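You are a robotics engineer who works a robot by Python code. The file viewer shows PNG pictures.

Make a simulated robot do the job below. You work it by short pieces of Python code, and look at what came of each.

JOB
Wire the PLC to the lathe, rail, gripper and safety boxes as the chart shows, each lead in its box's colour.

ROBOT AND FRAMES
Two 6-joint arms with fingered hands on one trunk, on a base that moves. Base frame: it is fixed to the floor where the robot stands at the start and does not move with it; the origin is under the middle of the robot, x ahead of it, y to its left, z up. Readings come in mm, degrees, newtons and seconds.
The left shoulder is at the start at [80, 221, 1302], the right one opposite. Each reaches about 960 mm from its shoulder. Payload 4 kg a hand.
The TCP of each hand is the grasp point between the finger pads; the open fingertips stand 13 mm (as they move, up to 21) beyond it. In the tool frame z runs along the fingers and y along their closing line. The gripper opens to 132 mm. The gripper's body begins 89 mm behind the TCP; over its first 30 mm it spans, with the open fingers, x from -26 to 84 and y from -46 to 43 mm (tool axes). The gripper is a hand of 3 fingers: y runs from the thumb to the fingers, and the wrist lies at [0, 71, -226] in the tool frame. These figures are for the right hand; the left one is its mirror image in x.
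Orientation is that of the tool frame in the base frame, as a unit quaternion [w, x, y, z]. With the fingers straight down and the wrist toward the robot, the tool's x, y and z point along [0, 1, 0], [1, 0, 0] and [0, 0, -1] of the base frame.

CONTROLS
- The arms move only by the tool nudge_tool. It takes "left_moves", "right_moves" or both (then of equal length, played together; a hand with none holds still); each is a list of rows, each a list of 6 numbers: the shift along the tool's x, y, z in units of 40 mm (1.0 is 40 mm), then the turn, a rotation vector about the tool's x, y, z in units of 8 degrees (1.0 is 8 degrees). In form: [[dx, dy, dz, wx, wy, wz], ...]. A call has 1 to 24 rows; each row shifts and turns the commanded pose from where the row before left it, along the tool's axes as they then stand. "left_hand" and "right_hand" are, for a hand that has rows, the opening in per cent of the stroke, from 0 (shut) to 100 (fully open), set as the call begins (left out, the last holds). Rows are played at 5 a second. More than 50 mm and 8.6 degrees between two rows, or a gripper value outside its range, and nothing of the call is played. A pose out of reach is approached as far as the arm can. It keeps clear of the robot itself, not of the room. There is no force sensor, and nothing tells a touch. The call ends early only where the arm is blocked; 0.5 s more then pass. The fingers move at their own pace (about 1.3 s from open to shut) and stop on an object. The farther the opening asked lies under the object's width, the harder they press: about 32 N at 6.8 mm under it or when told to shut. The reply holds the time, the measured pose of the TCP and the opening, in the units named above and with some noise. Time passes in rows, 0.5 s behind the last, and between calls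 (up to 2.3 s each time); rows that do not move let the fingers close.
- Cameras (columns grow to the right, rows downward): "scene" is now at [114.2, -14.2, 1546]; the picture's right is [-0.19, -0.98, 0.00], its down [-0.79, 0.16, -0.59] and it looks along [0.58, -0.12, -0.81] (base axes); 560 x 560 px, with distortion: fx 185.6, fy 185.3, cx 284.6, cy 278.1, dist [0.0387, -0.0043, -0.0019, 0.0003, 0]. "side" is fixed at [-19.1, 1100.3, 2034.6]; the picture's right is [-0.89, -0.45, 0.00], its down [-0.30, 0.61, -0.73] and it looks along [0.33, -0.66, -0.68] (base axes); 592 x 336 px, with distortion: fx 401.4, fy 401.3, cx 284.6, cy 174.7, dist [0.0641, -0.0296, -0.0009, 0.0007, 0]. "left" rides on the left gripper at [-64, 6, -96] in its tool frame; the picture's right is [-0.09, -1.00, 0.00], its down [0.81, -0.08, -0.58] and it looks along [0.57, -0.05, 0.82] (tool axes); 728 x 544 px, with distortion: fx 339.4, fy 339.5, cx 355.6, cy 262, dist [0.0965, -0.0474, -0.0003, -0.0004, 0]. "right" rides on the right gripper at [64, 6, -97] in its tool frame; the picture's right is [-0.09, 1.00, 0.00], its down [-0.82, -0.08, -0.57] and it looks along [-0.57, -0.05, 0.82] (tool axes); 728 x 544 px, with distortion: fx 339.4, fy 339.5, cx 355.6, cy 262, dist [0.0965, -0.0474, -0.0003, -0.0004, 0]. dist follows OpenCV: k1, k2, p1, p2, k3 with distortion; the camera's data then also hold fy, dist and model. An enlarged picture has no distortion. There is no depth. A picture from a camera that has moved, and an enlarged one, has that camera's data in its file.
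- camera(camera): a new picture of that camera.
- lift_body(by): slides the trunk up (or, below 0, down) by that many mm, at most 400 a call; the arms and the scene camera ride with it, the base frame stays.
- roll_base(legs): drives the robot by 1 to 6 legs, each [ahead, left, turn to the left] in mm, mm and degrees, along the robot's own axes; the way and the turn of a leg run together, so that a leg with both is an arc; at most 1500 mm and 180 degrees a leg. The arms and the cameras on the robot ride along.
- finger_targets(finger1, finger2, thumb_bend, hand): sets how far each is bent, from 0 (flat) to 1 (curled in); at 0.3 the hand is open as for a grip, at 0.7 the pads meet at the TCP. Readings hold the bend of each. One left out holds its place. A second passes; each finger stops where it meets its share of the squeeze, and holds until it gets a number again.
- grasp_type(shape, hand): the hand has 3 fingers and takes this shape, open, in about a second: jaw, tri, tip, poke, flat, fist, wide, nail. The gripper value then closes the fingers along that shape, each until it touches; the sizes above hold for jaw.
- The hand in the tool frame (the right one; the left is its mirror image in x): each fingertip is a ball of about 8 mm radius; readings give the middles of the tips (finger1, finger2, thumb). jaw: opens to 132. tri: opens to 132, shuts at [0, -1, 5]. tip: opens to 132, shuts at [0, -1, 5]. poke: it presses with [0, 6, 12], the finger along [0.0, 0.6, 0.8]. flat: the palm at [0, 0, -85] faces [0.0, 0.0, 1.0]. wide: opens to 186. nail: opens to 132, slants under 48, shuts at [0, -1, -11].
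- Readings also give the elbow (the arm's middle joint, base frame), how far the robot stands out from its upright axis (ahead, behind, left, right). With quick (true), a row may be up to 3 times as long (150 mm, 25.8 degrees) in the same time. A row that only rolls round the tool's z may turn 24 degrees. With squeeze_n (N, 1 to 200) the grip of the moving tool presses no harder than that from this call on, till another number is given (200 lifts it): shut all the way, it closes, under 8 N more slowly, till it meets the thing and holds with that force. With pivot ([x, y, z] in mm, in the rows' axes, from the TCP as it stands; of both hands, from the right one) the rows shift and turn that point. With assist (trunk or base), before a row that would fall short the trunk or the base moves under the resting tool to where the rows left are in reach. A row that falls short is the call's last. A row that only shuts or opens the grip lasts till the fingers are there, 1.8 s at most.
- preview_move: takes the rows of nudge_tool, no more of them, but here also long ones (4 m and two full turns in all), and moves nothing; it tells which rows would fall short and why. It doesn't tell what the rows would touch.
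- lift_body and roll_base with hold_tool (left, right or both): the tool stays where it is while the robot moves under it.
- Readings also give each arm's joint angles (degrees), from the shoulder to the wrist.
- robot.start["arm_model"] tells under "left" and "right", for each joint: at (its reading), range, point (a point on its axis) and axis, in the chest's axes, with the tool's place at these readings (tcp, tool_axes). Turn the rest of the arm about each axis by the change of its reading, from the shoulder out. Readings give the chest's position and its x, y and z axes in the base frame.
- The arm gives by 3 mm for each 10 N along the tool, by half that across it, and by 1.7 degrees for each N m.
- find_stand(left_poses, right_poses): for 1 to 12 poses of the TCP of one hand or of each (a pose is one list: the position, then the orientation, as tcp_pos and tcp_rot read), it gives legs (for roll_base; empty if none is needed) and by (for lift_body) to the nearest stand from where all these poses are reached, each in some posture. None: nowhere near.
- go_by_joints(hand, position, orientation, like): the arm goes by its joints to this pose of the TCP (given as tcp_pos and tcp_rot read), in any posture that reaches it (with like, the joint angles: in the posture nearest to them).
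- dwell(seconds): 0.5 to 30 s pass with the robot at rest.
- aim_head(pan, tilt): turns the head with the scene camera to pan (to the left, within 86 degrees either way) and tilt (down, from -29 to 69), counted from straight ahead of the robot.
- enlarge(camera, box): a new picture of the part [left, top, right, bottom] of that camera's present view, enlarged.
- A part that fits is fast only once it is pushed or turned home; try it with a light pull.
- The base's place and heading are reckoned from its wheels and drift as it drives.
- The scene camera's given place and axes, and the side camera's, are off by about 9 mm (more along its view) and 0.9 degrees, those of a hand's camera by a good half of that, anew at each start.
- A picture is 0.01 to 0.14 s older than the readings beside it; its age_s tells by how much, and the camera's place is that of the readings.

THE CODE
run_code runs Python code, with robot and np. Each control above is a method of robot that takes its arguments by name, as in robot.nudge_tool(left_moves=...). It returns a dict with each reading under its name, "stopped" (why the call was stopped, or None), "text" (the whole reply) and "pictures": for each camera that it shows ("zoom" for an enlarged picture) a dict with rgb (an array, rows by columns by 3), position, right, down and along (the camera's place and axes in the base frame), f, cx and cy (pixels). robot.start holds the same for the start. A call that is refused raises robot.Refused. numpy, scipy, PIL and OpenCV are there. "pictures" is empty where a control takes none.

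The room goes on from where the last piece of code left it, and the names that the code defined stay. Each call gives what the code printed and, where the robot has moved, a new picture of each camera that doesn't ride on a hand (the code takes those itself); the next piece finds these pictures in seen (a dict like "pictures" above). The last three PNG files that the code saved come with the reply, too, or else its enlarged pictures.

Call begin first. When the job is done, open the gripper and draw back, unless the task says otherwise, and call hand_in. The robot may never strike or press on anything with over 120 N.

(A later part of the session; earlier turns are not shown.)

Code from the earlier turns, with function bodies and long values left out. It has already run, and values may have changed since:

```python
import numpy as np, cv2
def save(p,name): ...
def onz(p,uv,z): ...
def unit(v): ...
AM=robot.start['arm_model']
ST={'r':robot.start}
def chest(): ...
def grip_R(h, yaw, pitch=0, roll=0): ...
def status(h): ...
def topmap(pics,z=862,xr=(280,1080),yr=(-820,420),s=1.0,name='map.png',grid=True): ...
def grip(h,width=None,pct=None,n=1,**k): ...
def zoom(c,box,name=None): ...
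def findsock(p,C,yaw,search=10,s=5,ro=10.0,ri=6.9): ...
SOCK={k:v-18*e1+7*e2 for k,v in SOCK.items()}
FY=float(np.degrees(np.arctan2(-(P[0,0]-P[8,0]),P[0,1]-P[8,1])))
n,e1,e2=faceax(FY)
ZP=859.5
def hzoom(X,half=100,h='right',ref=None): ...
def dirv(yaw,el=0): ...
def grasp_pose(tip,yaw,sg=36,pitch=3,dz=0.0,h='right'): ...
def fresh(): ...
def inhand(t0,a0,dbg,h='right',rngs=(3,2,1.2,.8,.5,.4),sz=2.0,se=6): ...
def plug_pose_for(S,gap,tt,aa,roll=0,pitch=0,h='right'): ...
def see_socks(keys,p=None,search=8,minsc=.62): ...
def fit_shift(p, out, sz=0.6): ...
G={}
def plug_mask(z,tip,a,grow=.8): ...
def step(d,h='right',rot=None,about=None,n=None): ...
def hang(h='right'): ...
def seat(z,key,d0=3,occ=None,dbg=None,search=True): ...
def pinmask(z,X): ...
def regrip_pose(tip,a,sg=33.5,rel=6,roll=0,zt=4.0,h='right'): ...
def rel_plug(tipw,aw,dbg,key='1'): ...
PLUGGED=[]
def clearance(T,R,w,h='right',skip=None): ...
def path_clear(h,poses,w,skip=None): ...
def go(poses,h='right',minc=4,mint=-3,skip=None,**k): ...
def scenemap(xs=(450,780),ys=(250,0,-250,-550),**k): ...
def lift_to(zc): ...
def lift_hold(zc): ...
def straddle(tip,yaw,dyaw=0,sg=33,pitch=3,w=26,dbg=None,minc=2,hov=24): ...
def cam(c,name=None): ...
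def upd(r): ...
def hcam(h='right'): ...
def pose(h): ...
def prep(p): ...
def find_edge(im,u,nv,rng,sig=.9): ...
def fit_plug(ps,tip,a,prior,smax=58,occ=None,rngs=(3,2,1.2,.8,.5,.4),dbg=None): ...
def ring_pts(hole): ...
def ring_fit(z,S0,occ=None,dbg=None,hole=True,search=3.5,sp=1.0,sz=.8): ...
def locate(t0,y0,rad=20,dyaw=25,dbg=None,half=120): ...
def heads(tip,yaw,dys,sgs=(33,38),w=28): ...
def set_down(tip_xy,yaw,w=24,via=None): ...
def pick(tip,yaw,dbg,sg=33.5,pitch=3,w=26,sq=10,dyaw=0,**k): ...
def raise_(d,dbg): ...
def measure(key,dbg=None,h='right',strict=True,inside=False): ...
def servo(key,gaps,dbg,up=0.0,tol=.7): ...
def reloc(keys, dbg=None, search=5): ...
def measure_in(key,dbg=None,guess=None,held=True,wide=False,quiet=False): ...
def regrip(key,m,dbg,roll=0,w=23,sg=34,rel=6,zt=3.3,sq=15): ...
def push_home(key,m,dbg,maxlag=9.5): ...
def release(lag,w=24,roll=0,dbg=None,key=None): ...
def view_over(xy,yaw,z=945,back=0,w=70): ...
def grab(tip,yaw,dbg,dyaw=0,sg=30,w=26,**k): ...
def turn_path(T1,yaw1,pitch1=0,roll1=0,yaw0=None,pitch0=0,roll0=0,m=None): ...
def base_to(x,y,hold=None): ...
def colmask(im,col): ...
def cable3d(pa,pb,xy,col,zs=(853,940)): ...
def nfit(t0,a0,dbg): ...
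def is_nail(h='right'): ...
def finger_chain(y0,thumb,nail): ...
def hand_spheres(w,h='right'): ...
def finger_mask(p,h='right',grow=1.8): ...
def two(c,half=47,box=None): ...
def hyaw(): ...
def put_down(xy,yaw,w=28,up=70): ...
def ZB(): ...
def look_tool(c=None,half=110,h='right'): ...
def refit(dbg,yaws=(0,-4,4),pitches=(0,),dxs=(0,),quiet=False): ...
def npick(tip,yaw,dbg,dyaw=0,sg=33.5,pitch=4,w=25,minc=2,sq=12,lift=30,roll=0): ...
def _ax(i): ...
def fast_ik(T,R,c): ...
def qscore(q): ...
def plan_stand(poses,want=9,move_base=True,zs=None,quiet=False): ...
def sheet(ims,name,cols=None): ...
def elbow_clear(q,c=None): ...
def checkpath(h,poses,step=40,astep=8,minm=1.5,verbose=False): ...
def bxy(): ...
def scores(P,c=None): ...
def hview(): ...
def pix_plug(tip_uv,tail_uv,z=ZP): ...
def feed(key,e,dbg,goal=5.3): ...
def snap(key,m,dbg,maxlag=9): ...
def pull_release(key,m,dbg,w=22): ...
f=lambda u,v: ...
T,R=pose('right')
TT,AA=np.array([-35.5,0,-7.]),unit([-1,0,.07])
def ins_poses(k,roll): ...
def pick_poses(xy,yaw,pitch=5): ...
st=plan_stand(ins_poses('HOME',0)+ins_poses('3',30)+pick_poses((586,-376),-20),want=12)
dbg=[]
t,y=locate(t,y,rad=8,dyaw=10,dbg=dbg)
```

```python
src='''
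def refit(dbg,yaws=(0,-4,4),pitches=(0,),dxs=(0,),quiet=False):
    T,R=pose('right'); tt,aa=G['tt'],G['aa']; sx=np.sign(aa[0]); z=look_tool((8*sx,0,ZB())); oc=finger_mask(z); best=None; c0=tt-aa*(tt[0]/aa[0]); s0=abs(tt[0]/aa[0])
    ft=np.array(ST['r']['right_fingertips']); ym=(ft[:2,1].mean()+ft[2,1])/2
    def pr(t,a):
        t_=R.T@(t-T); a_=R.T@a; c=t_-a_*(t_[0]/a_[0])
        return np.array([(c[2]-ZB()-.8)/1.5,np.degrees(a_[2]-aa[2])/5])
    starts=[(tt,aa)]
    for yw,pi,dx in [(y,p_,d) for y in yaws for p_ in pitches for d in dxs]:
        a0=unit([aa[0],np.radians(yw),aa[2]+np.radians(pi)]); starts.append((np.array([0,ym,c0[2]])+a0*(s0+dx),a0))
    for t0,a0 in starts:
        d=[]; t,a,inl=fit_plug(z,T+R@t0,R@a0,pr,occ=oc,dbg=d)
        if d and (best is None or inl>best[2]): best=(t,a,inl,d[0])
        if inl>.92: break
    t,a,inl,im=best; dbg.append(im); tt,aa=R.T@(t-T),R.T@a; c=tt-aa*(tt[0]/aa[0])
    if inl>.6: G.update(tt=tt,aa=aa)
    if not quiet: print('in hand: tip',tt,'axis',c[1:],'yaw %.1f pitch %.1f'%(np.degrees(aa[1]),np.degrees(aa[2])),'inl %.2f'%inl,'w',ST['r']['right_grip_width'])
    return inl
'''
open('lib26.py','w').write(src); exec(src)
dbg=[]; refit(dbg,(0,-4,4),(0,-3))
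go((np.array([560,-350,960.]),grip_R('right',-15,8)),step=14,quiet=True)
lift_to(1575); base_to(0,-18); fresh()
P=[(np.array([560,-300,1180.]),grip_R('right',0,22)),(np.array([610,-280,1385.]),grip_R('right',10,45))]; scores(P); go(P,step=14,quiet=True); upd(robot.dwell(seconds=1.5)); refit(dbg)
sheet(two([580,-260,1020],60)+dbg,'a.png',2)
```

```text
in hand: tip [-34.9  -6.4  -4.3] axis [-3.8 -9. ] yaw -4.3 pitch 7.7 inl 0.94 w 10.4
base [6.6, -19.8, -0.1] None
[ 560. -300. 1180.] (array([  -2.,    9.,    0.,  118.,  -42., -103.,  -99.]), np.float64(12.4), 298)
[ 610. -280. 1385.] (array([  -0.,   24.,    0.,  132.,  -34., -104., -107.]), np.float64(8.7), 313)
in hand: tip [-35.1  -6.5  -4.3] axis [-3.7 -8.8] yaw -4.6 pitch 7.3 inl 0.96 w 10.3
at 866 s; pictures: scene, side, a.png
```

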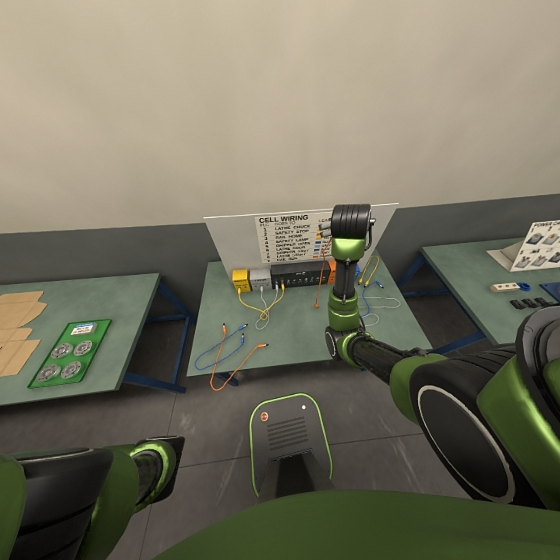

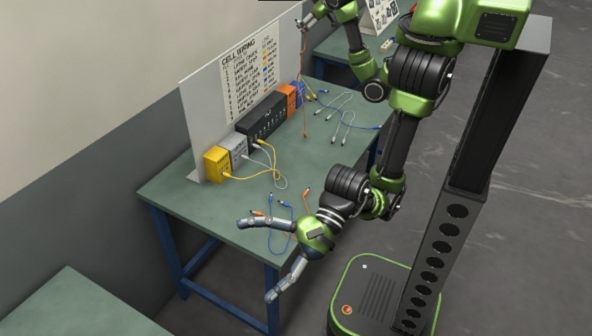

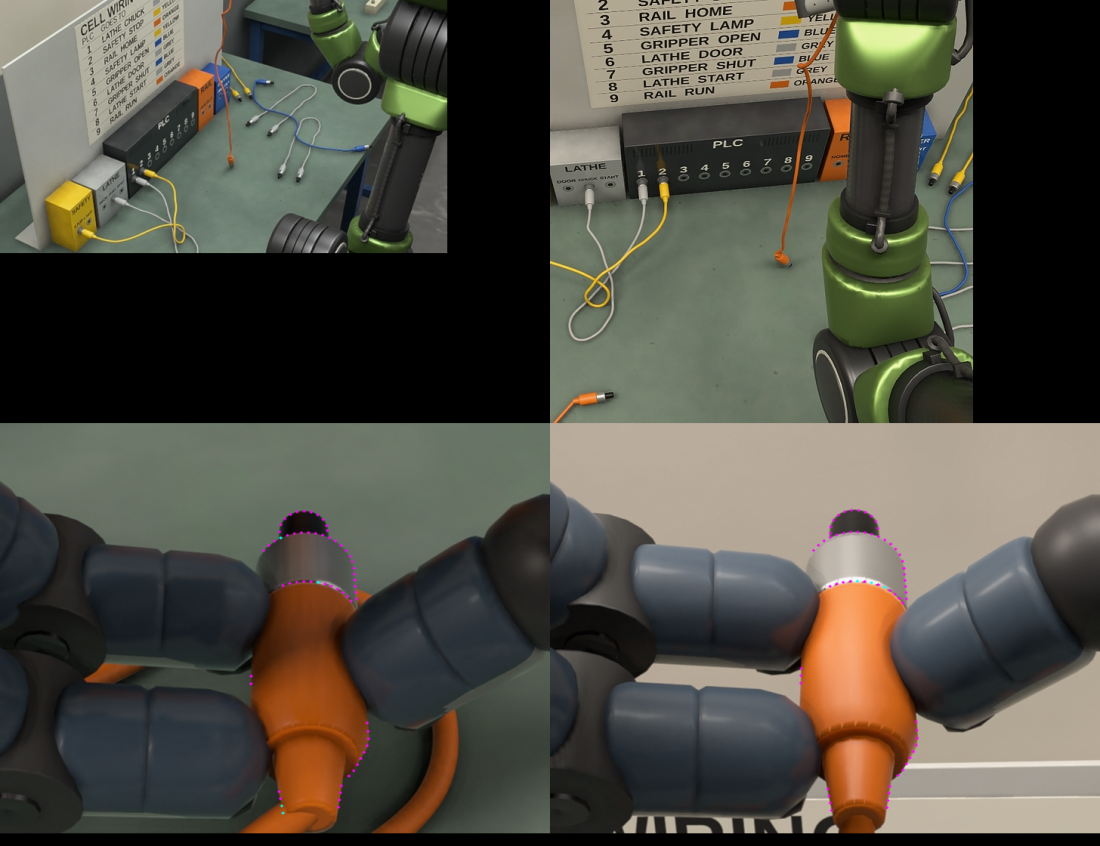

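```python
P=[(np.array([575,-210,1335.]),grip_R('right',15,40)),(np.array([540,-140,1230.]),grip_R('right',20,28)),(np.array([520,-110,1100.]),grip_R('right',15,16))]; scores(P); go(P,step=14,quiet=True); fresh()
ims=two([560,-220,920],50)
P=[(np.array([560,-140,960.]),grip_R('right',0,8,20))]; scores(P); go(P,step=14,quiet=True); fresh()
sheet(ims+two([560,-220,900],50)+[hview()],'a.png',2)
```

```text
[ 575. -210. 1335.] (array([ -10.,   16.,    0.,  135.,  -38., -105., -106.]), np.float64(7.0), 300)
[ 540. -140. 1230.] (array([ -21.,    8.,    0.,  128.,  -42., -104., -101.]), np.float64(10.6), 301)
[ 520. -110. 1100.] (array([ -27.,    6.,    0.,  109.,  -44., -104.,  -88.]), np.float64(10.6), 305)
[ 560. -140.  960.] (array([-11.,  11.,   0.,  82., -21., -91., -75.]), np.float64(24.3), 291)
at 877 s; pictures: scene, side, a.png
```

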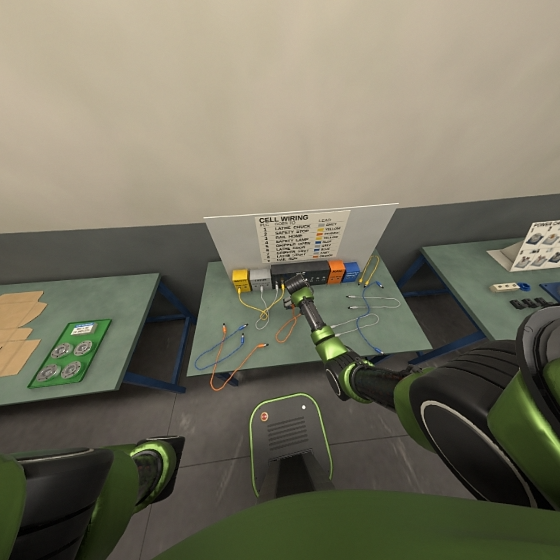

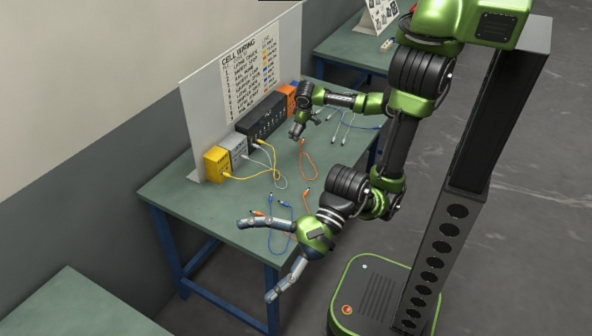

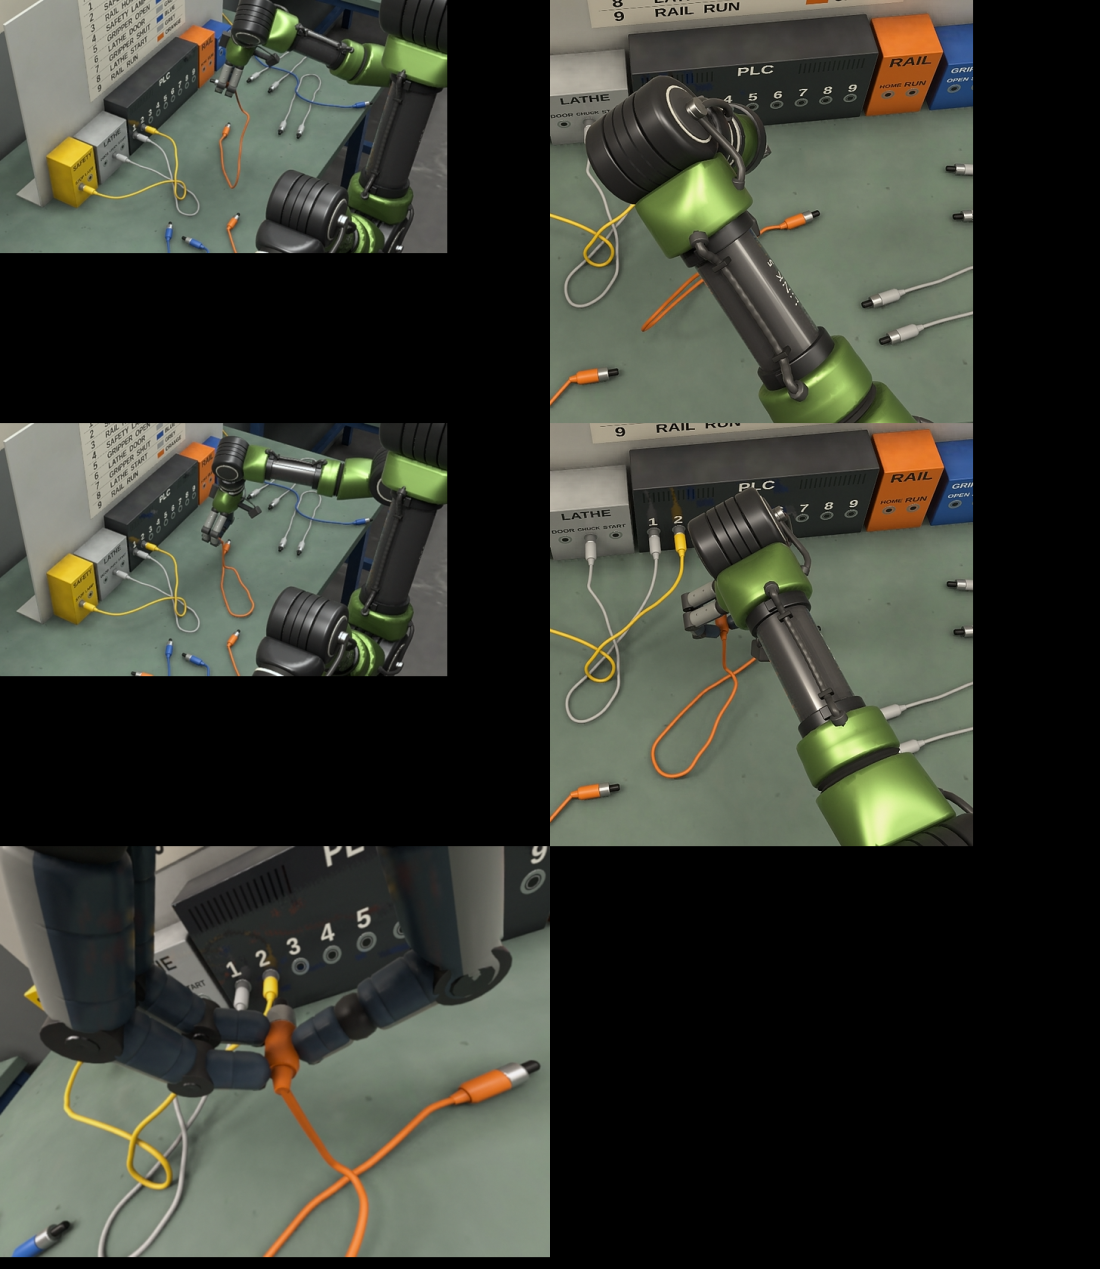

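```python
src='''
ORDER=['STOP','LAMP','DOOR','CHUCK','START','1','2','3','4','5','6','7','8','9','HOME','RUN','OPEN','SHUT']
def stand_for(poses,want=12,hold=True,**k):
    st=plan_stand(poses,want=want,**k); b=bxy()
    if st[3]<3: raise RuntimeError('no stand')
    up=st[2]>chest()[0][2]
    f=(lambda z:lift_hold(z)) if hold else (lambda z:lift_to(z))
    if up: f(st[2])
    if np.hypot(st[0]-b[0],st[1]-b[1])>8: base_to(min(st[0],66),st[1],hold='right' if hold else None)
    if not up: f(st[2])
    fresh()
def approach(key,roll,dbg,others=None,via=None):
    refit([],(0,),(0,))
    Pi,Ri=plug_pose_for(SOCK[key],18,G['tt'],G['aa'],roll)
    go((via or [])+[(Pi-n*45+[0,0,12],Ri)],step=14,quiet=True); fresh()
    i=ORDER.index(key); ks=[key]+[k for k in (others or ORDER[i+1:i+2]) if k not in PLUGGED]
    p=hzoom(SOCK[key],170); dbg.append(p['rgb'][::-1,::-1]); ds=[]
    for k in ks:
        X,sc,_,xy=findsock(p,SOCK[k],FY,14); print('coarse',k,round(sc,2),np.round(xy,1))
        if sc>.6: ds.append(xy)
    if not ds: raise RuntimeError('no socket')
    xy=np.mean(ds,0)
    if np.abs(xy).max()>2.5:
        # explain the offset by a horizontal shift of the row
        o=np.array(p['position']); X=SOCK[key]+xy[0]*e1+xy[1]*e2; X=o+(X-o)*(SOCK[key][2]-o[2])/(X[2]-o[2]); d=X-SOCK[key]; print('shift',d)
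        if np.linalg.norm(d)>20: raise RuntimeError('large shift')
        for k in SOCK: SOCK[k]=SOCK[k]+d
    reloc(ks,None,3); refit([],(0,),(0,))
    Pi,Ri=plug_pose_for(SOCK[key],18,G['tt'],G['aa'],roll); go((Pi,Ri),step=10,minc=2.5,quiet=True); fresh()
    return servo(key,[9,2.5],dbg,up=.3)
def finish(key,e,roll,dbg):
    m=feed(key,e,dbg)
    m=regrip(key,m,dbg,roll=roll,w=22,sg=35.2,rel=6.5,zt=-11,sq=28)
    m=snap(key,m,dbg)
    if not m['home']: raise RuntimeError('not home')
    return m
'''
open('lib27.py','w').write(src); exec(src)
stand_for(ins_poses('3',30)+ins_poses('HOME',0))
dbg=[]
try: e=approach('3',30,dbg)
finally: sheet(dbg[:1]+dbg[-3:],'a.png',2)
```

```text
stand [   6.4  -19.8 1430.    12. ]
in hand: tip [-35.3  -6.9  -4.2] axis [-3.8 -8.5] yaw -5.0 pitch 6.9 inl 0.94 w 9.7
coarse 3 0.84 [0.6 1.4]
coarse 4 0.83 [1.  1.6]
reloc 3 [-1.8 -0.8 -0.8] 81 81
reloc 4 [-2.1 -0.8 -0.8] 81 81
in hand: tip [-35.1  -7.1  -4.2] axis [-3.8 -8.7] yaw -5.2 pitch 7.3 inl 0.83 w 9.7
3 gap 17.1 right -0.6 up -0.1 | yaw -0.4 el 0.2 | tip [-35.1  -7.1  -4.3] cz -8.6 inl 0.91 ring 76/76 jump 1.1 w 9.7
3 gap 8.5 right -0.4 up -0.4 | yaw -0.5 el 0.3 | tip [-35.1  -7.   -4.3] cz -8.6 inl 0.91 ring 60/60 jump 1.0 w 9.7
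3 gap 2.3 right -0.1 up 0.6 | yaw -0.4 el 0.5 | tip [-35.2  -7.   -4.3] cz -8.5 inl 0.94 ring 54/54 jump 0.9 w 9.7
3 gap 1.2 right 0.5 up -0.2 | yaw -0.5 el 0.5 | tip [-35.3  -7.1  -4.2] cz -8.3 inl 0.98 ring 51/51 jump 0.9 w 9.7
at 889 s; pictures: scene, side, a.png
```

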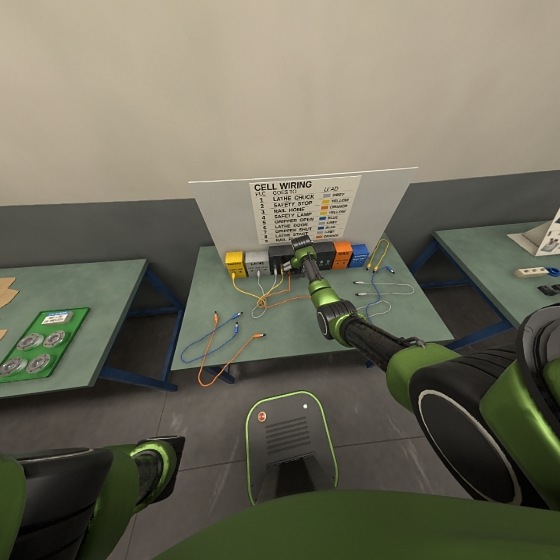

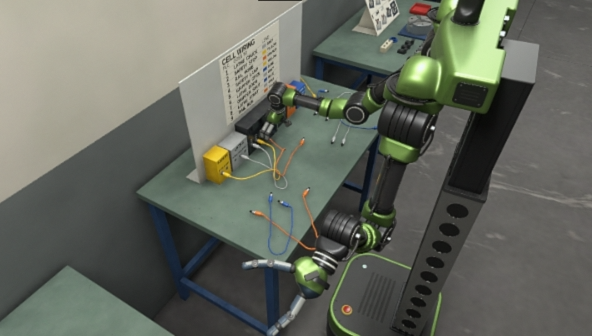

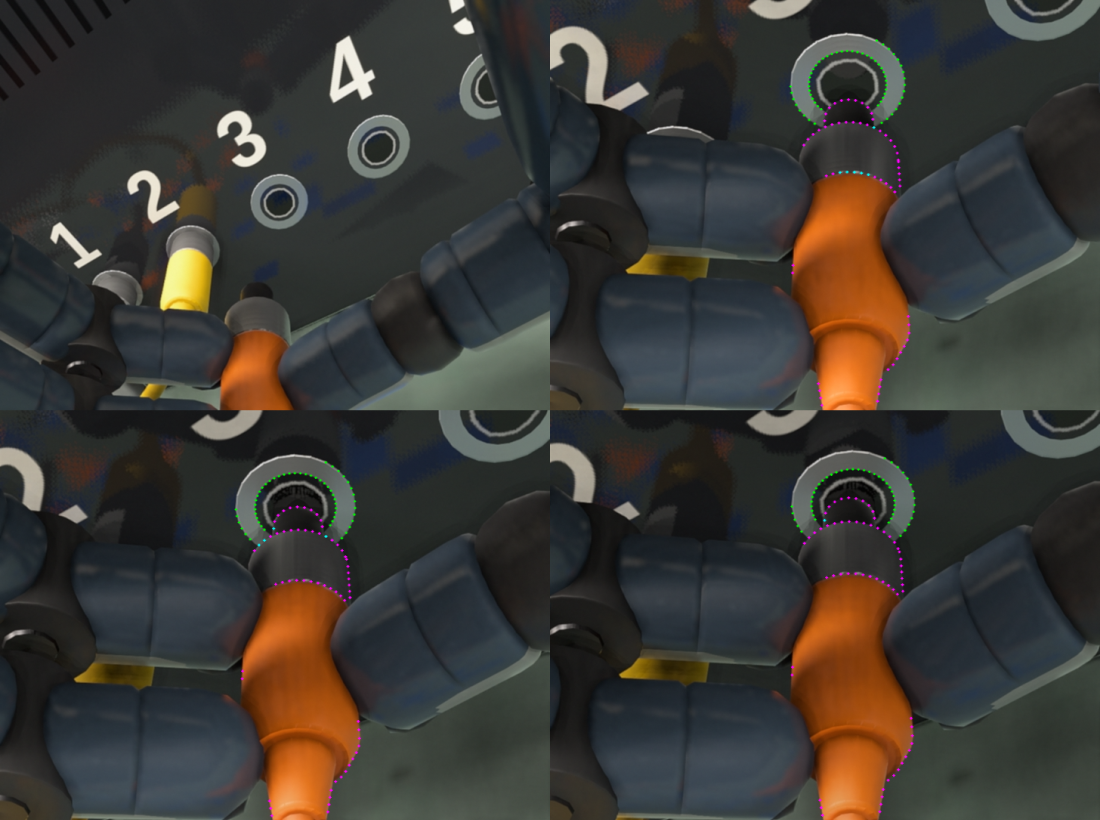

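```python
dbg=[]
try: m=finish('3',e,30,dbg)
finally: sheet(dbg[-6:],'a.png',3)
```

```text
3 depth 0.7 yaw -0.6 el -0.2 | tip [-35.2  -7.4  -4.1] cy -4.0 cz -8.6 inl 0.64 ring 45 | tcp-face 34.2 w 9.7 roll 30.3 pitch 7.3 yaw 5.0
   cmd 3.7 lag 1.3 slip 0.0 rot 0.0
Traceback (most recent call last):
  File "code161", line 2, in <module>
    try: m=finish('3',e,30,dbg)
           ~~~~~~^^^^^^^^^^^^^^
RuntimeError: poor fit
at 890 s; pictures: scene, side, a.png
```

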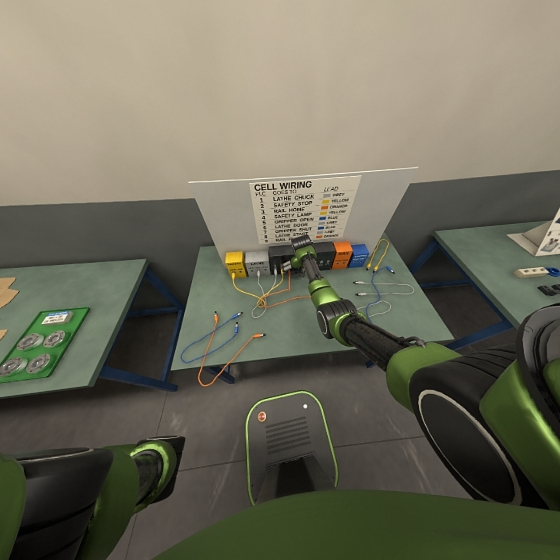

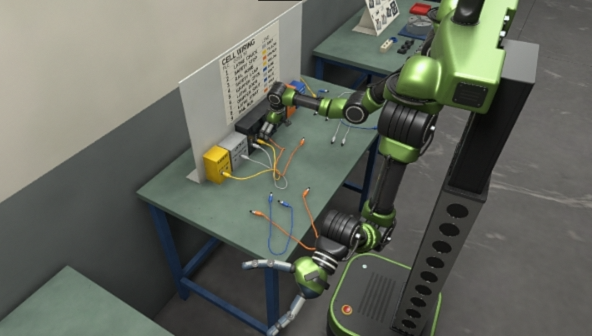

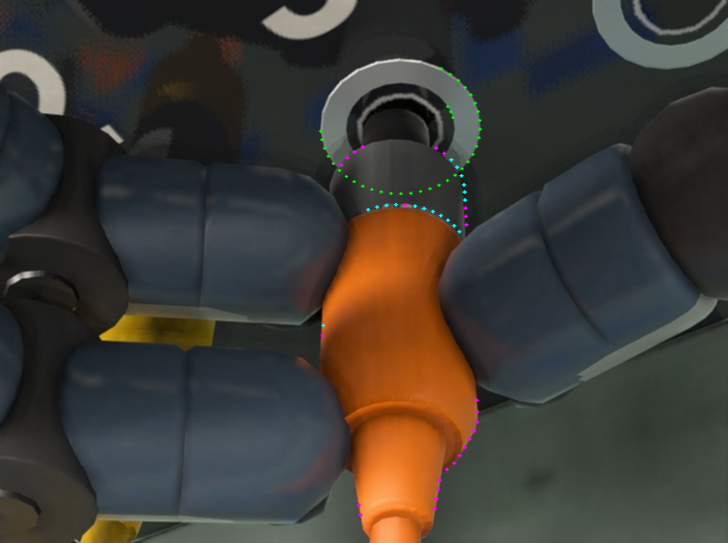

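```python
s=open('lib25.py').read().replace("if m['inl']<.65: raise RuntimeError('poor fit')","if m['inl']<.5: raise RuntimeError('poor fit')"); open('lib25.py','w').write(s); exec(s)
dbg=[]
try: m=finish('3',n*.5,30,dbg)
finally: sheet(dbg[-6:],'a.png',3)
```

```text
3 depth 2.2 yaw -1.2 el -1.0 | tip [-34.8  -8.   -4. ] cy -4.0 cz -8.7 inl 0.96 ring 40 | tcp-face 32.3 w 9.7 roll 30.3 pitch 7.3 yaw 5.0
   cmd 3.0 lag 1.6 slip 0.5 rot 1.7
3 depth 5.2 yaw -1.2 el 0.1 | tip [-34.9  -7.6  -4.7] cy -4.0 cz -8.8 inl 0.83 ring 27 | tcp-face 29.4 w 9.7 roll 30.3 pitch 7.3 yaw 5.0
   cmd 6.0 lag 1.5 slip 0.4 rot 0.8
3 depth 6.2 yaw -1.6 el -0.4 | tip [-34.7  -8.   -4.5] cy -4.0 cz -8.6 inl 0.91 ring 16 | tcp-face 28.3 w 9.7 roll 30.3 pitch 7.3 yaw 4.9
   cmd 8.0 lag 2.1 slip 0.6 rot 1.3
right w 22.0 bend [0.69, 0.69, 0.48] tips [[11.9, 18.5, -10.5], [-11.4, 18.9, -10.6], [0.0, -20.2, -12.2]]
3 depth 5.4 yaw -1.4 el -1.0 | tip [-32.3  -7.7  -4.7] cy -3.7 cz -8.9 inl 0.89 ring 25 | tcp-face 26.6 w 22.0 roll 30.4 pitch 7.2 yaw 5.4
3 depth 6.3 yaw -2.3 el -0.3 | tip [-34.6  -2.2  -6.3] cy -1.9 cz -9.7 inl 0.95 ring 27 | tcp-face 27.3 w 21.5 roll 29.9 pitch 6.6 yaw -1.7
3 depth 6.2 yaw -2.3 el 0.1 | tip [-35.4  -0.6  -6.8] cy -0.7 cz -10.5 inl 0.95 ring 17 | tcp-face 28.0 w 21.5 roll 29.7 pitch 7.2 yaw -2.0
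right w 11.1 bend [0.73, 0.73, 0.54] tips [[11.8, 13.2, -12.0], [-12.0, 12.4, -12.0], [0.5, -12.6, -14.9]]
3 depth 7.9 yaw -3.8 el 0.3 | tip [-37.6   0.   -7.1] cy 0.8 cz -10.5 inl 0.93 ring 17 | tcp-face 28.5 w 11.0 roll 29.7 pitch 7.2 yaw -2.0
3 depth 7.7 yaw -0.9 el 0.9 | tip [-37.5   0.1  -7.7] cy 0.8 cz -10.7 inl 0.95 ring 17 | tcp-face 28.8 w 11.0 roll 29.9 pitch 5.7 yaw 0.7
3 depth 7.6 yaw -0.8 el 0.7 | tip [-37.2   0.   -7.7] cy 0.7 cz -10.7 inl 0.93 ring 12 | tcp-face 28.6 w 10.5 roll 29.9 pitch 5.6 yaw 0.7
   cmd 2.5 lag 2.3 slip 0.3
3 depth 8.2 yaw -1.1 el 1.8 | tip [-36.8   0.2  -8.9] cy 0.7 cz -11.1 inl 0.95 ring 17 | tcp-face 27.6 w 10.6 roll 29.9 pitch 5.5 yaw 0.8
   cmd 5.0 lag 3.0 slip 0.6
3 depth 11.6 yaw -1.0 el 1.6 | tip [-36.8   0.1  -8.7] cy 0.6 cz -11.1 inl 0.95 ring 11 | tcp-face 24.1 w 10.6 roll 29.8 pitch 5.7 yaw 0.8
   cmd 7.5 lag 2.3 slip 0.7
3 depth 13.0 yaw -1.0 el 1.4 | tip [-36.4   0.   -9. ] cy 0.6 cz -11.4 inl 0.71 ring 11 | tcp-face 22.5 w 10.5 roll 29.8 pitch 5.5 yaw 0.7
   cmd 9.5 lag 2.8 slip 1.0
at 902 s; pictures: scene, side, a.png
```

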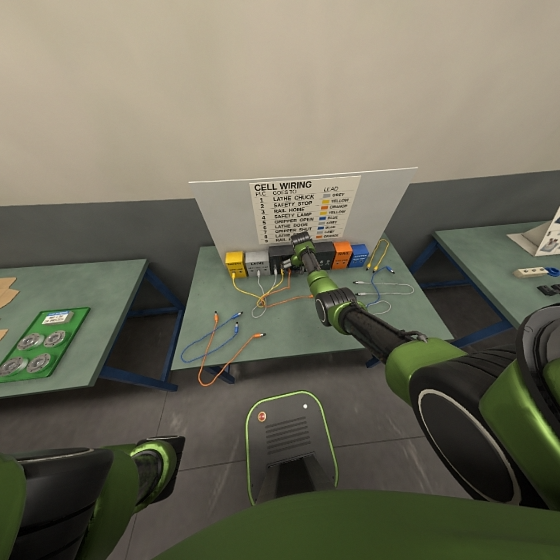

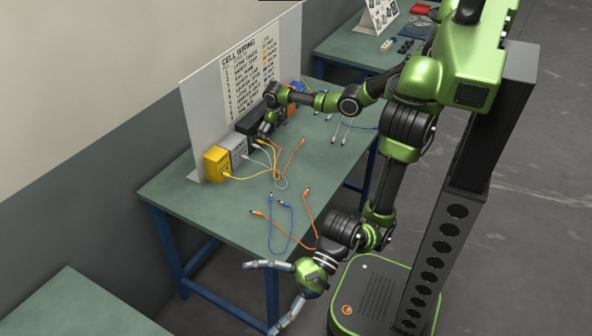

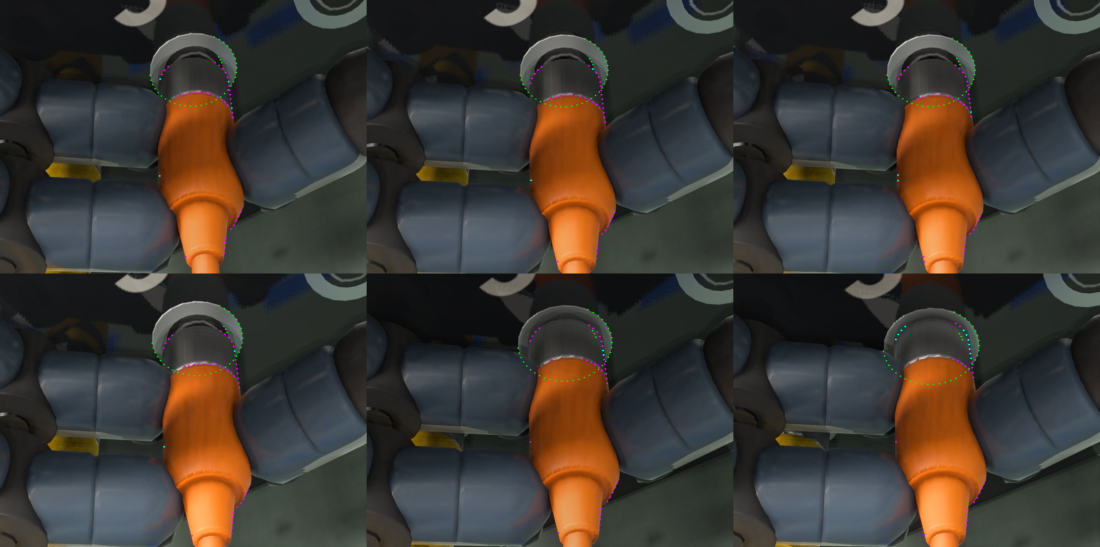

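```python
dbg=[]
try: pull_release('3',m,dbg)
finally: sheet(dbg[-6:],'a.png',2)
T,R=pose('right'); go([(T-n*50+[0,-10,30],R),(np.array([560,-260,965.]),grip_R('right',-10,6))],quiet=True); fresh()
save(hview(),'b.png')
```

```text
3 depth 12.9 yaw -1.2 el 1.6 | tip [-37.2  -0.2  -8.4] cy 0.4 cz -10.8 inl 0.78 ring 11 | tcp-face 23.3 w 10.4 roll 29.8 pitch 5.7 yaw 0.7
   pull: hand back 0.9 of 4.8
3 depth 14.9 yaw -4.2 el 7.2 | tip [-38.9  -0.3 -10.3] cy 0.3 cz -8.4 inl 0.72 ring 11 | tcp-face 22.8 w 10.4 roll 29.9 pitch 5.5 yaw 0.8
right w 21.6 bend [0.69, 0.7, 0.48] tips [[12.1, 18.2, -10.6], [-11.8, 18.8, -10.7], [-0.3, -19.3, -11.6]]
low margin 0.5725624311640303 [  -6.6   16.1    0.    98.4  -44.6 -114.4  -90.4]
Traceback (most recent call last):
  File "code163", line 4, in <module>
    T,R=pose('right'); go([(T-n*50+[0,-10,30],R),(np.array([560,-260,965.]),grip_R('right',-10,6))],quiet=True); fresh()
                       ~~^^^^^^^^^^^^^^^^^^^^^^^^^^^^^^^^^^^^^^^^^^^^^^^^^^^^^^^^^^^^^^^^^^^^^^^^^^^^^^^^^^^^^^
RuntimeError: path not reachable
at 907 s; pictures: scene, side, a.png
```

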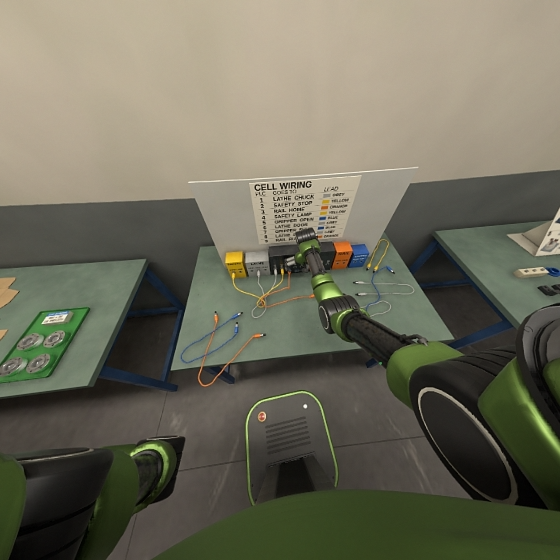

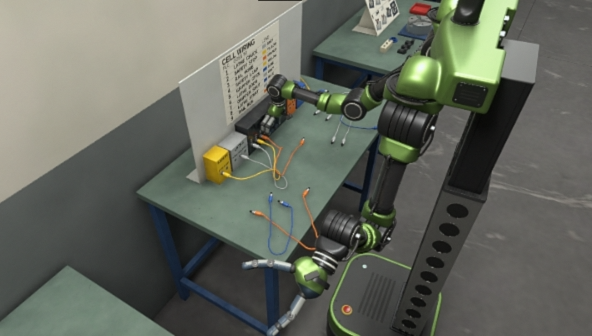

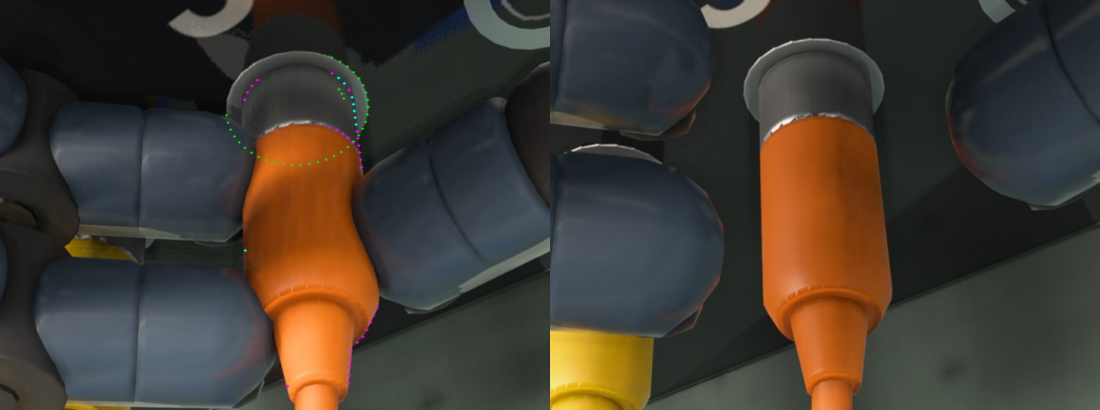

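```python
T,R=pose('right'); go([(T-n*60+[0,-10,25],R)],quiet=True)
z=zoom('side',[260,110,350,170]); save(z,'a.png')
print(onz(seen['side'],(303,139),ZP),onz(seen['side'],(299,148),ZP))
for yw in (-65,-80): plan_stand(ins_poses('HOME',0)+pick_poses((610,-280),yw),want=12)
```

```text
[ 584.  -298.8  859.5] [ 572.1 -228.7  859.5]
stand [  70.   -35.  1580.    -2.2]
stand [ 100.     0.  1580.    -5.9]
at 908 s; pictures: scene, side, a.png
```

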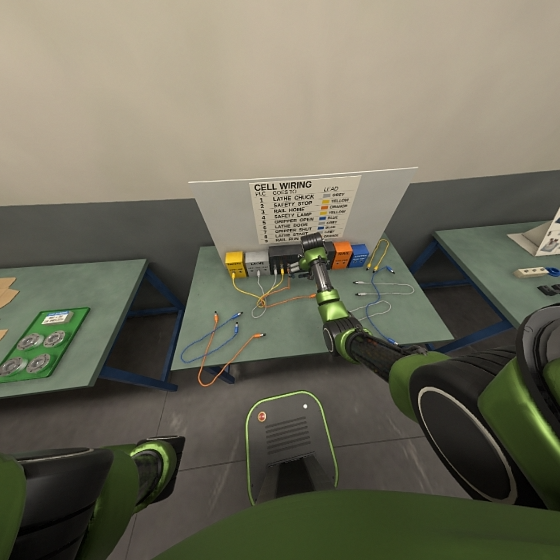

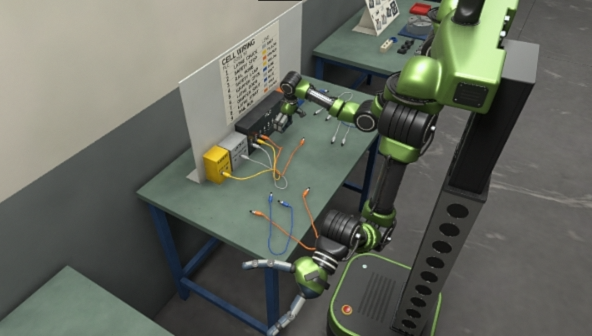

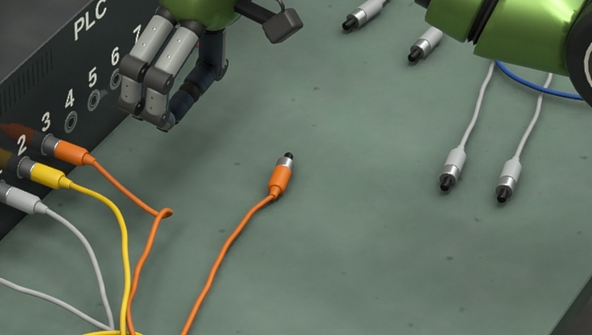

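```python
def pick_poses(xy,yaw,pitch=5,up=55):
    R=grip_R('right',yaw,pitch); T=np.array([xy[0],xy[1],849.])-dirv(yaw)*35; return [(T,R),(T+[0,0,up],R)]
for yw in (-70,-80,-90):
    st=plan_stand(pick_poses((595,-285),yw),want=12); scores(pick_poses((595,-285),yw),st[:3])
```

```text
stand [  70.   245.  1520.     7.2]
[ 583. -252.  849.] (array([ 25.,  34.,   0.,  35., -30., -96., -39.]), np.float64(7.6), 220)
[ 583. -252.  904.] (array([  25.,   29.,    0.,   54.,  -32., -108.,  -46.]), np.float64(7.1), 249)
stand [  70.   175.  1550.     2.7]
[ 589. -251.  849.] (array([ 19.,  37.,   0.,  23., -22., -95., -22.]), np.float64(2.1), 235)
[ 589. -251.  904.] (array([  19.,   28.,    0.,   50.,  -23., -111.,  -29.]), np.float64(3.9), 259)
stand [  70.   140.  1550.     0.1]
[ 595. -250.  849.] (array([ 16.,  40.,   0.,  17., -14., -96., -11.]), np.float64(-0.3), 240)
[ 595. -250.  904.] (array([  16.,   29.,    0.,   48.,  -15., -115.,  -16.]), np.float64(0.2), 259)
at 908 s; pictures: none, as the robot has not moved
```

```python
src='''
def plan_stand(poses,want=9,move_base=True,zs=None,quiet=False):
    bx,by,bh=ST['r']['robot x, y, heading']; c=chest()[0]; off=c-np.array([bx,by,0]); best=None
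    X=[bx] if not move_base else [bx]+[90,66]+list(range(40,-201,-30)); Y=[by] if not move_base else [by]+list(range(-420,421,30))
    for x in X:
        for y in Y:
            if (x>80 and y>0) or (y>300 and x>20): continue
            for z in (zs or [c[2]]+list(range(1300,1581,20))):
                cost=(np.hypot(x-bx,y-by)>1)*1.2+np.hypot(x-bx,y-by)/300+abs(z-c[2])/300
                if best is not None and want-cost<best[0]: continue
                cc=np.array([x+off[0],y+off[1],z]); s=99
                for T,R in poses:
                    s=min(s,qscore(fast_ik(T,R,cc)))
                    if best is not None and min(s,want)-cost<best[0]: break
                v=min(s,want)-cost
                if best is None or v>best[0]: best=(v,x,y,z,s)
    if not quiet: print('stand',np.round(best[1:],1))
    return best[1:]
def pick_poses(xy,yaw,pitch=5,up=35):
    R=grip_R('right',yaw,pitch); T=np.array([xy[0],xy[1],849.])-dirv(yaw)*35; return [(T,R),(T+[0,0,up],R)]
'''
open('lib28.py','w').write(src); exec(src)
for yw in (-70,-80,-90):
    st=plan_stand(pick_poses((595,-285),yw),want=12); scores(pick_poses((595,-285),yw),st[:3])
print(AM['right']['range'])
```

```text
stand [  66.   180.  1540.     8.8]
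[ 583. -252.  849.] (array([ 18.,  31.,   0.,  37., -27., -98., -33.]), np.float64(8.5), 222)
[ 583. -252.  884.] (array([  18.,   27.,    0.,   50.,  -28., -106.,  -37.]), np.float64(8.8), 240)
stand [  66.   210.  1520.     5.4]
[ 589. -251.  849.] (array([  22.,   36.,    0.,   32.,  -24., -100.,  -27.]), np.float64(6.1), 223)
[ 589. -251.  884.] (array([  22.,   31.,    0.,   46.,  -25., -110.,  -32.]), np.float64(5.5), 239)
stand [  90.   -90.  1580.     3.9]
[ 595. -250.  849.] (array([ -9.,  33.,   0.,  26.,   2., -99.,  11.]), np.float64(3.5), 239)
[ 595. -250.  884.] (array([  -9.,   25.,    0.,   45.,    2., -111.,   11.]), np.float64(4.2), 253)
[[-107.0, 107.0], [-66.0, 124.0], [0.0, 0.0], [2.0, 147.0], [-164.0, 164.0], [-115.0, 115.0], [-172.0, 172.0]]
at 908 s; pictures: none, as the robot has not moved
```

```python
lift_to(1520); fresh()
go((np.array([560,-400,1010.]),grip_R('right',-25,8)),quiet=True)
base_to(64,215); fresh(); status('right')
P=[(np.array([595,-215,940.]),grip_R('right',-50,8)),(np.array([589,-240,900.]),grip_R('right',-72,8))]; scores(P); go(P,quiet=True); fresh()
save(hview(),'a.png')
```

```text
base [57.8, 210.8, 0.4] None
right p [ 614.7 -167.  1010.5] q [  10.1   16.8    0.    90.2  -42.3 -106.7  -85.2] w 21.2 stopped None t 916.1
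[ 595. -215.  940.] (array([  15.,   20.,    0.,   73.,  -39., -109.,  -60.]), np.float64(6.3), 246)
[ 589. -240.  900.] (array([  19.,   27.,    0.,   56.,  -30., -110.,  -38.]), np.float64(4.5), 243)
at 920 s; pictures: scene, side, a.png
```

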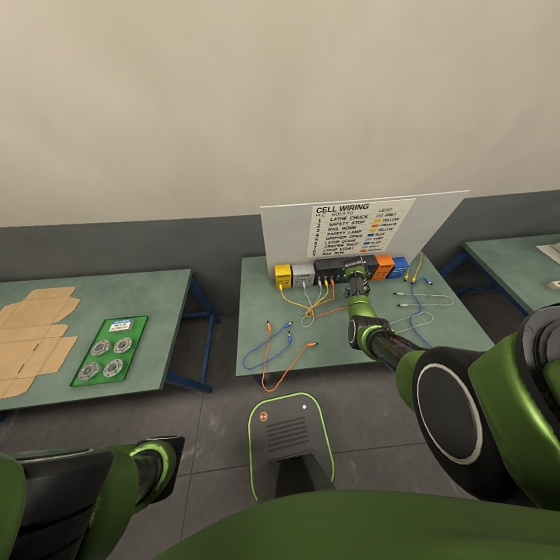

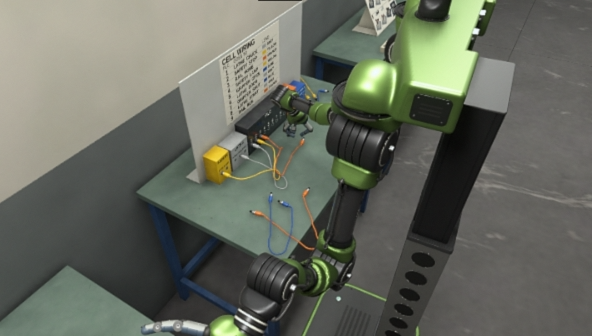

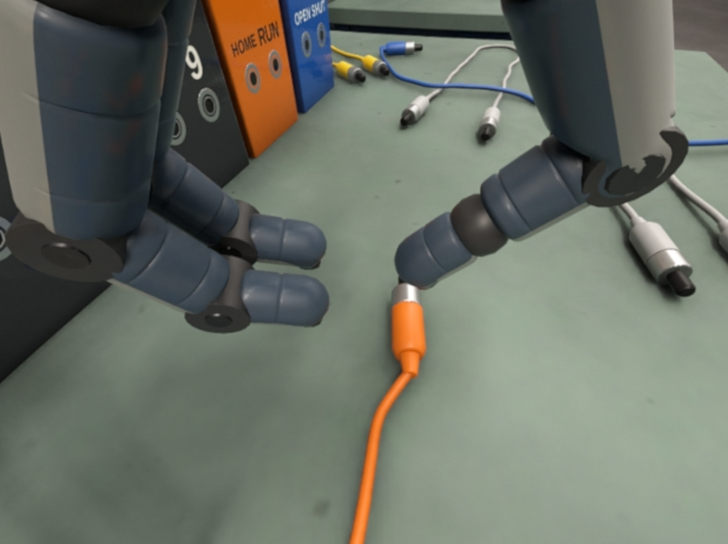

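```python
t,y=pix_plug((405,274),(411,374)); dbg=[]
t,y=locate(t,y,rad=8,dyaw=10,dbg=dbg)
try: npick(t,y,dbg,sg=34,pitch=4.5,sq=13,w=25)
finally: sheet(dbg,'a.png',2)
P=[(np.array([595,-270,905.]),grip_R('right',-45,5)),(np.array([600,-330,925.]),grip_R('right',-10,5))]; scores(P); go(P,step=14,quiet=True); fresh()
```

```text
pix [ 578.  -287.5  859.5] -79 len 57
plug [ 578.4 -288.6  858.1] yaw -79.3 sc 1.55 inl 0.82 gap 154.4
in hand: tip [-35.9  -0.8  -6.8] axis [-0.5 -8.7] yaw -0.5 pitch 3.1 inl 0.98 w 10.3
[ 595. -270.  905.] (array([ 21.,  25.,   0.,  60., -38., -98., -65.]), np.float64(17.4), 245)
[ 600. -330.  925.] (array([  28.,   22.,    0.,   68.,  -38.,  -75., -101.]), np.float64(22.6), 250)
at 931 s; pictures: scene, side, a.png
```

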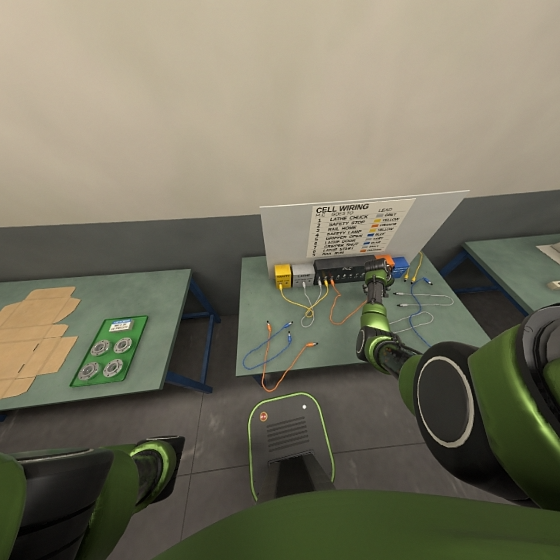

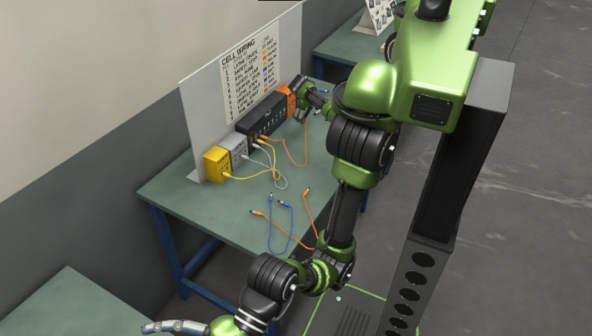

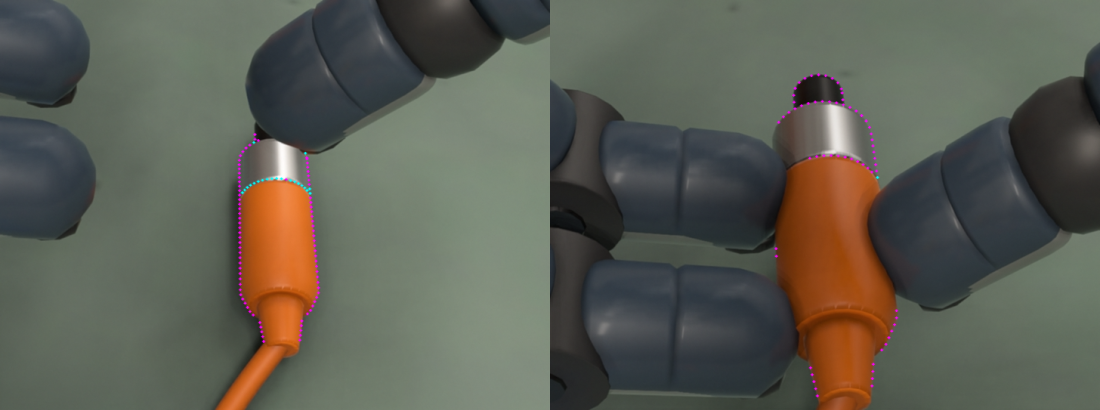

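```python
stand_for(ins_poses('HOME',0),want=14)
dbg=[]
try: e=approach('HOME',0,dbg)
finally: sheet(dbg[:1]+dbg[-3:],'a.png',2)
```

```text
stand [  57.7  210.7 1320.    14.9]
in hand: tip [-35.8  -1.1  -6.9] axis [-0.5 -8.9] yaw -1.0 pitch 3.2 inl 0.97 w 10.2
coarse HOME 0.77 [1.7 2.6]
coarse RUN 0.78 [2.7 2.8]
shift [-4.9 -1.7  0. ]
reloc HOME [ 0.5  0.5 -0.2] 121 129
reloc RUN [ 0.1  0.5 -0.2] 116 129
in hand: tip [-35.8  -1.1  -6.9] axis [-0.4 -8.9] yaw -1.0 pitch 3.2 inl 0.95 w 9.9
HOME gap 18.0 right 0.9 up 2.8 | yaw 0.6 el -1.7 | tip [-35.8  -0.7  -5.9] cz -8.9 inl 0.98 ring 121/129 jump 0.6 w 10.0
HOME gap 9.2 right -0.7 up -0.7 | yaw -0.1 el -0.2 | tip [-35.7  -1.   -6.1] cz -8.9 inl 0.98 ring 94/101 jump 1.1 w 10.0
HOME gap 4.0 right -0.5 up -1.1 | yaw -0.2 el 0.3 | tip [-35.8  -1.   -6.1] cz -8.8 inl 0.97 ring 78/84 jump 0.9 w 10.0
HOME gap 1.6 right 0.1 up -0.0 | yaw -0.4 el 0.6 | tip [-35.9  -1.1  -6.3] cz -8.7 inl 0.97 ring 76/82 jump 0.8 w 10.0
at 944 s; pictures: scene, side, a.png
```

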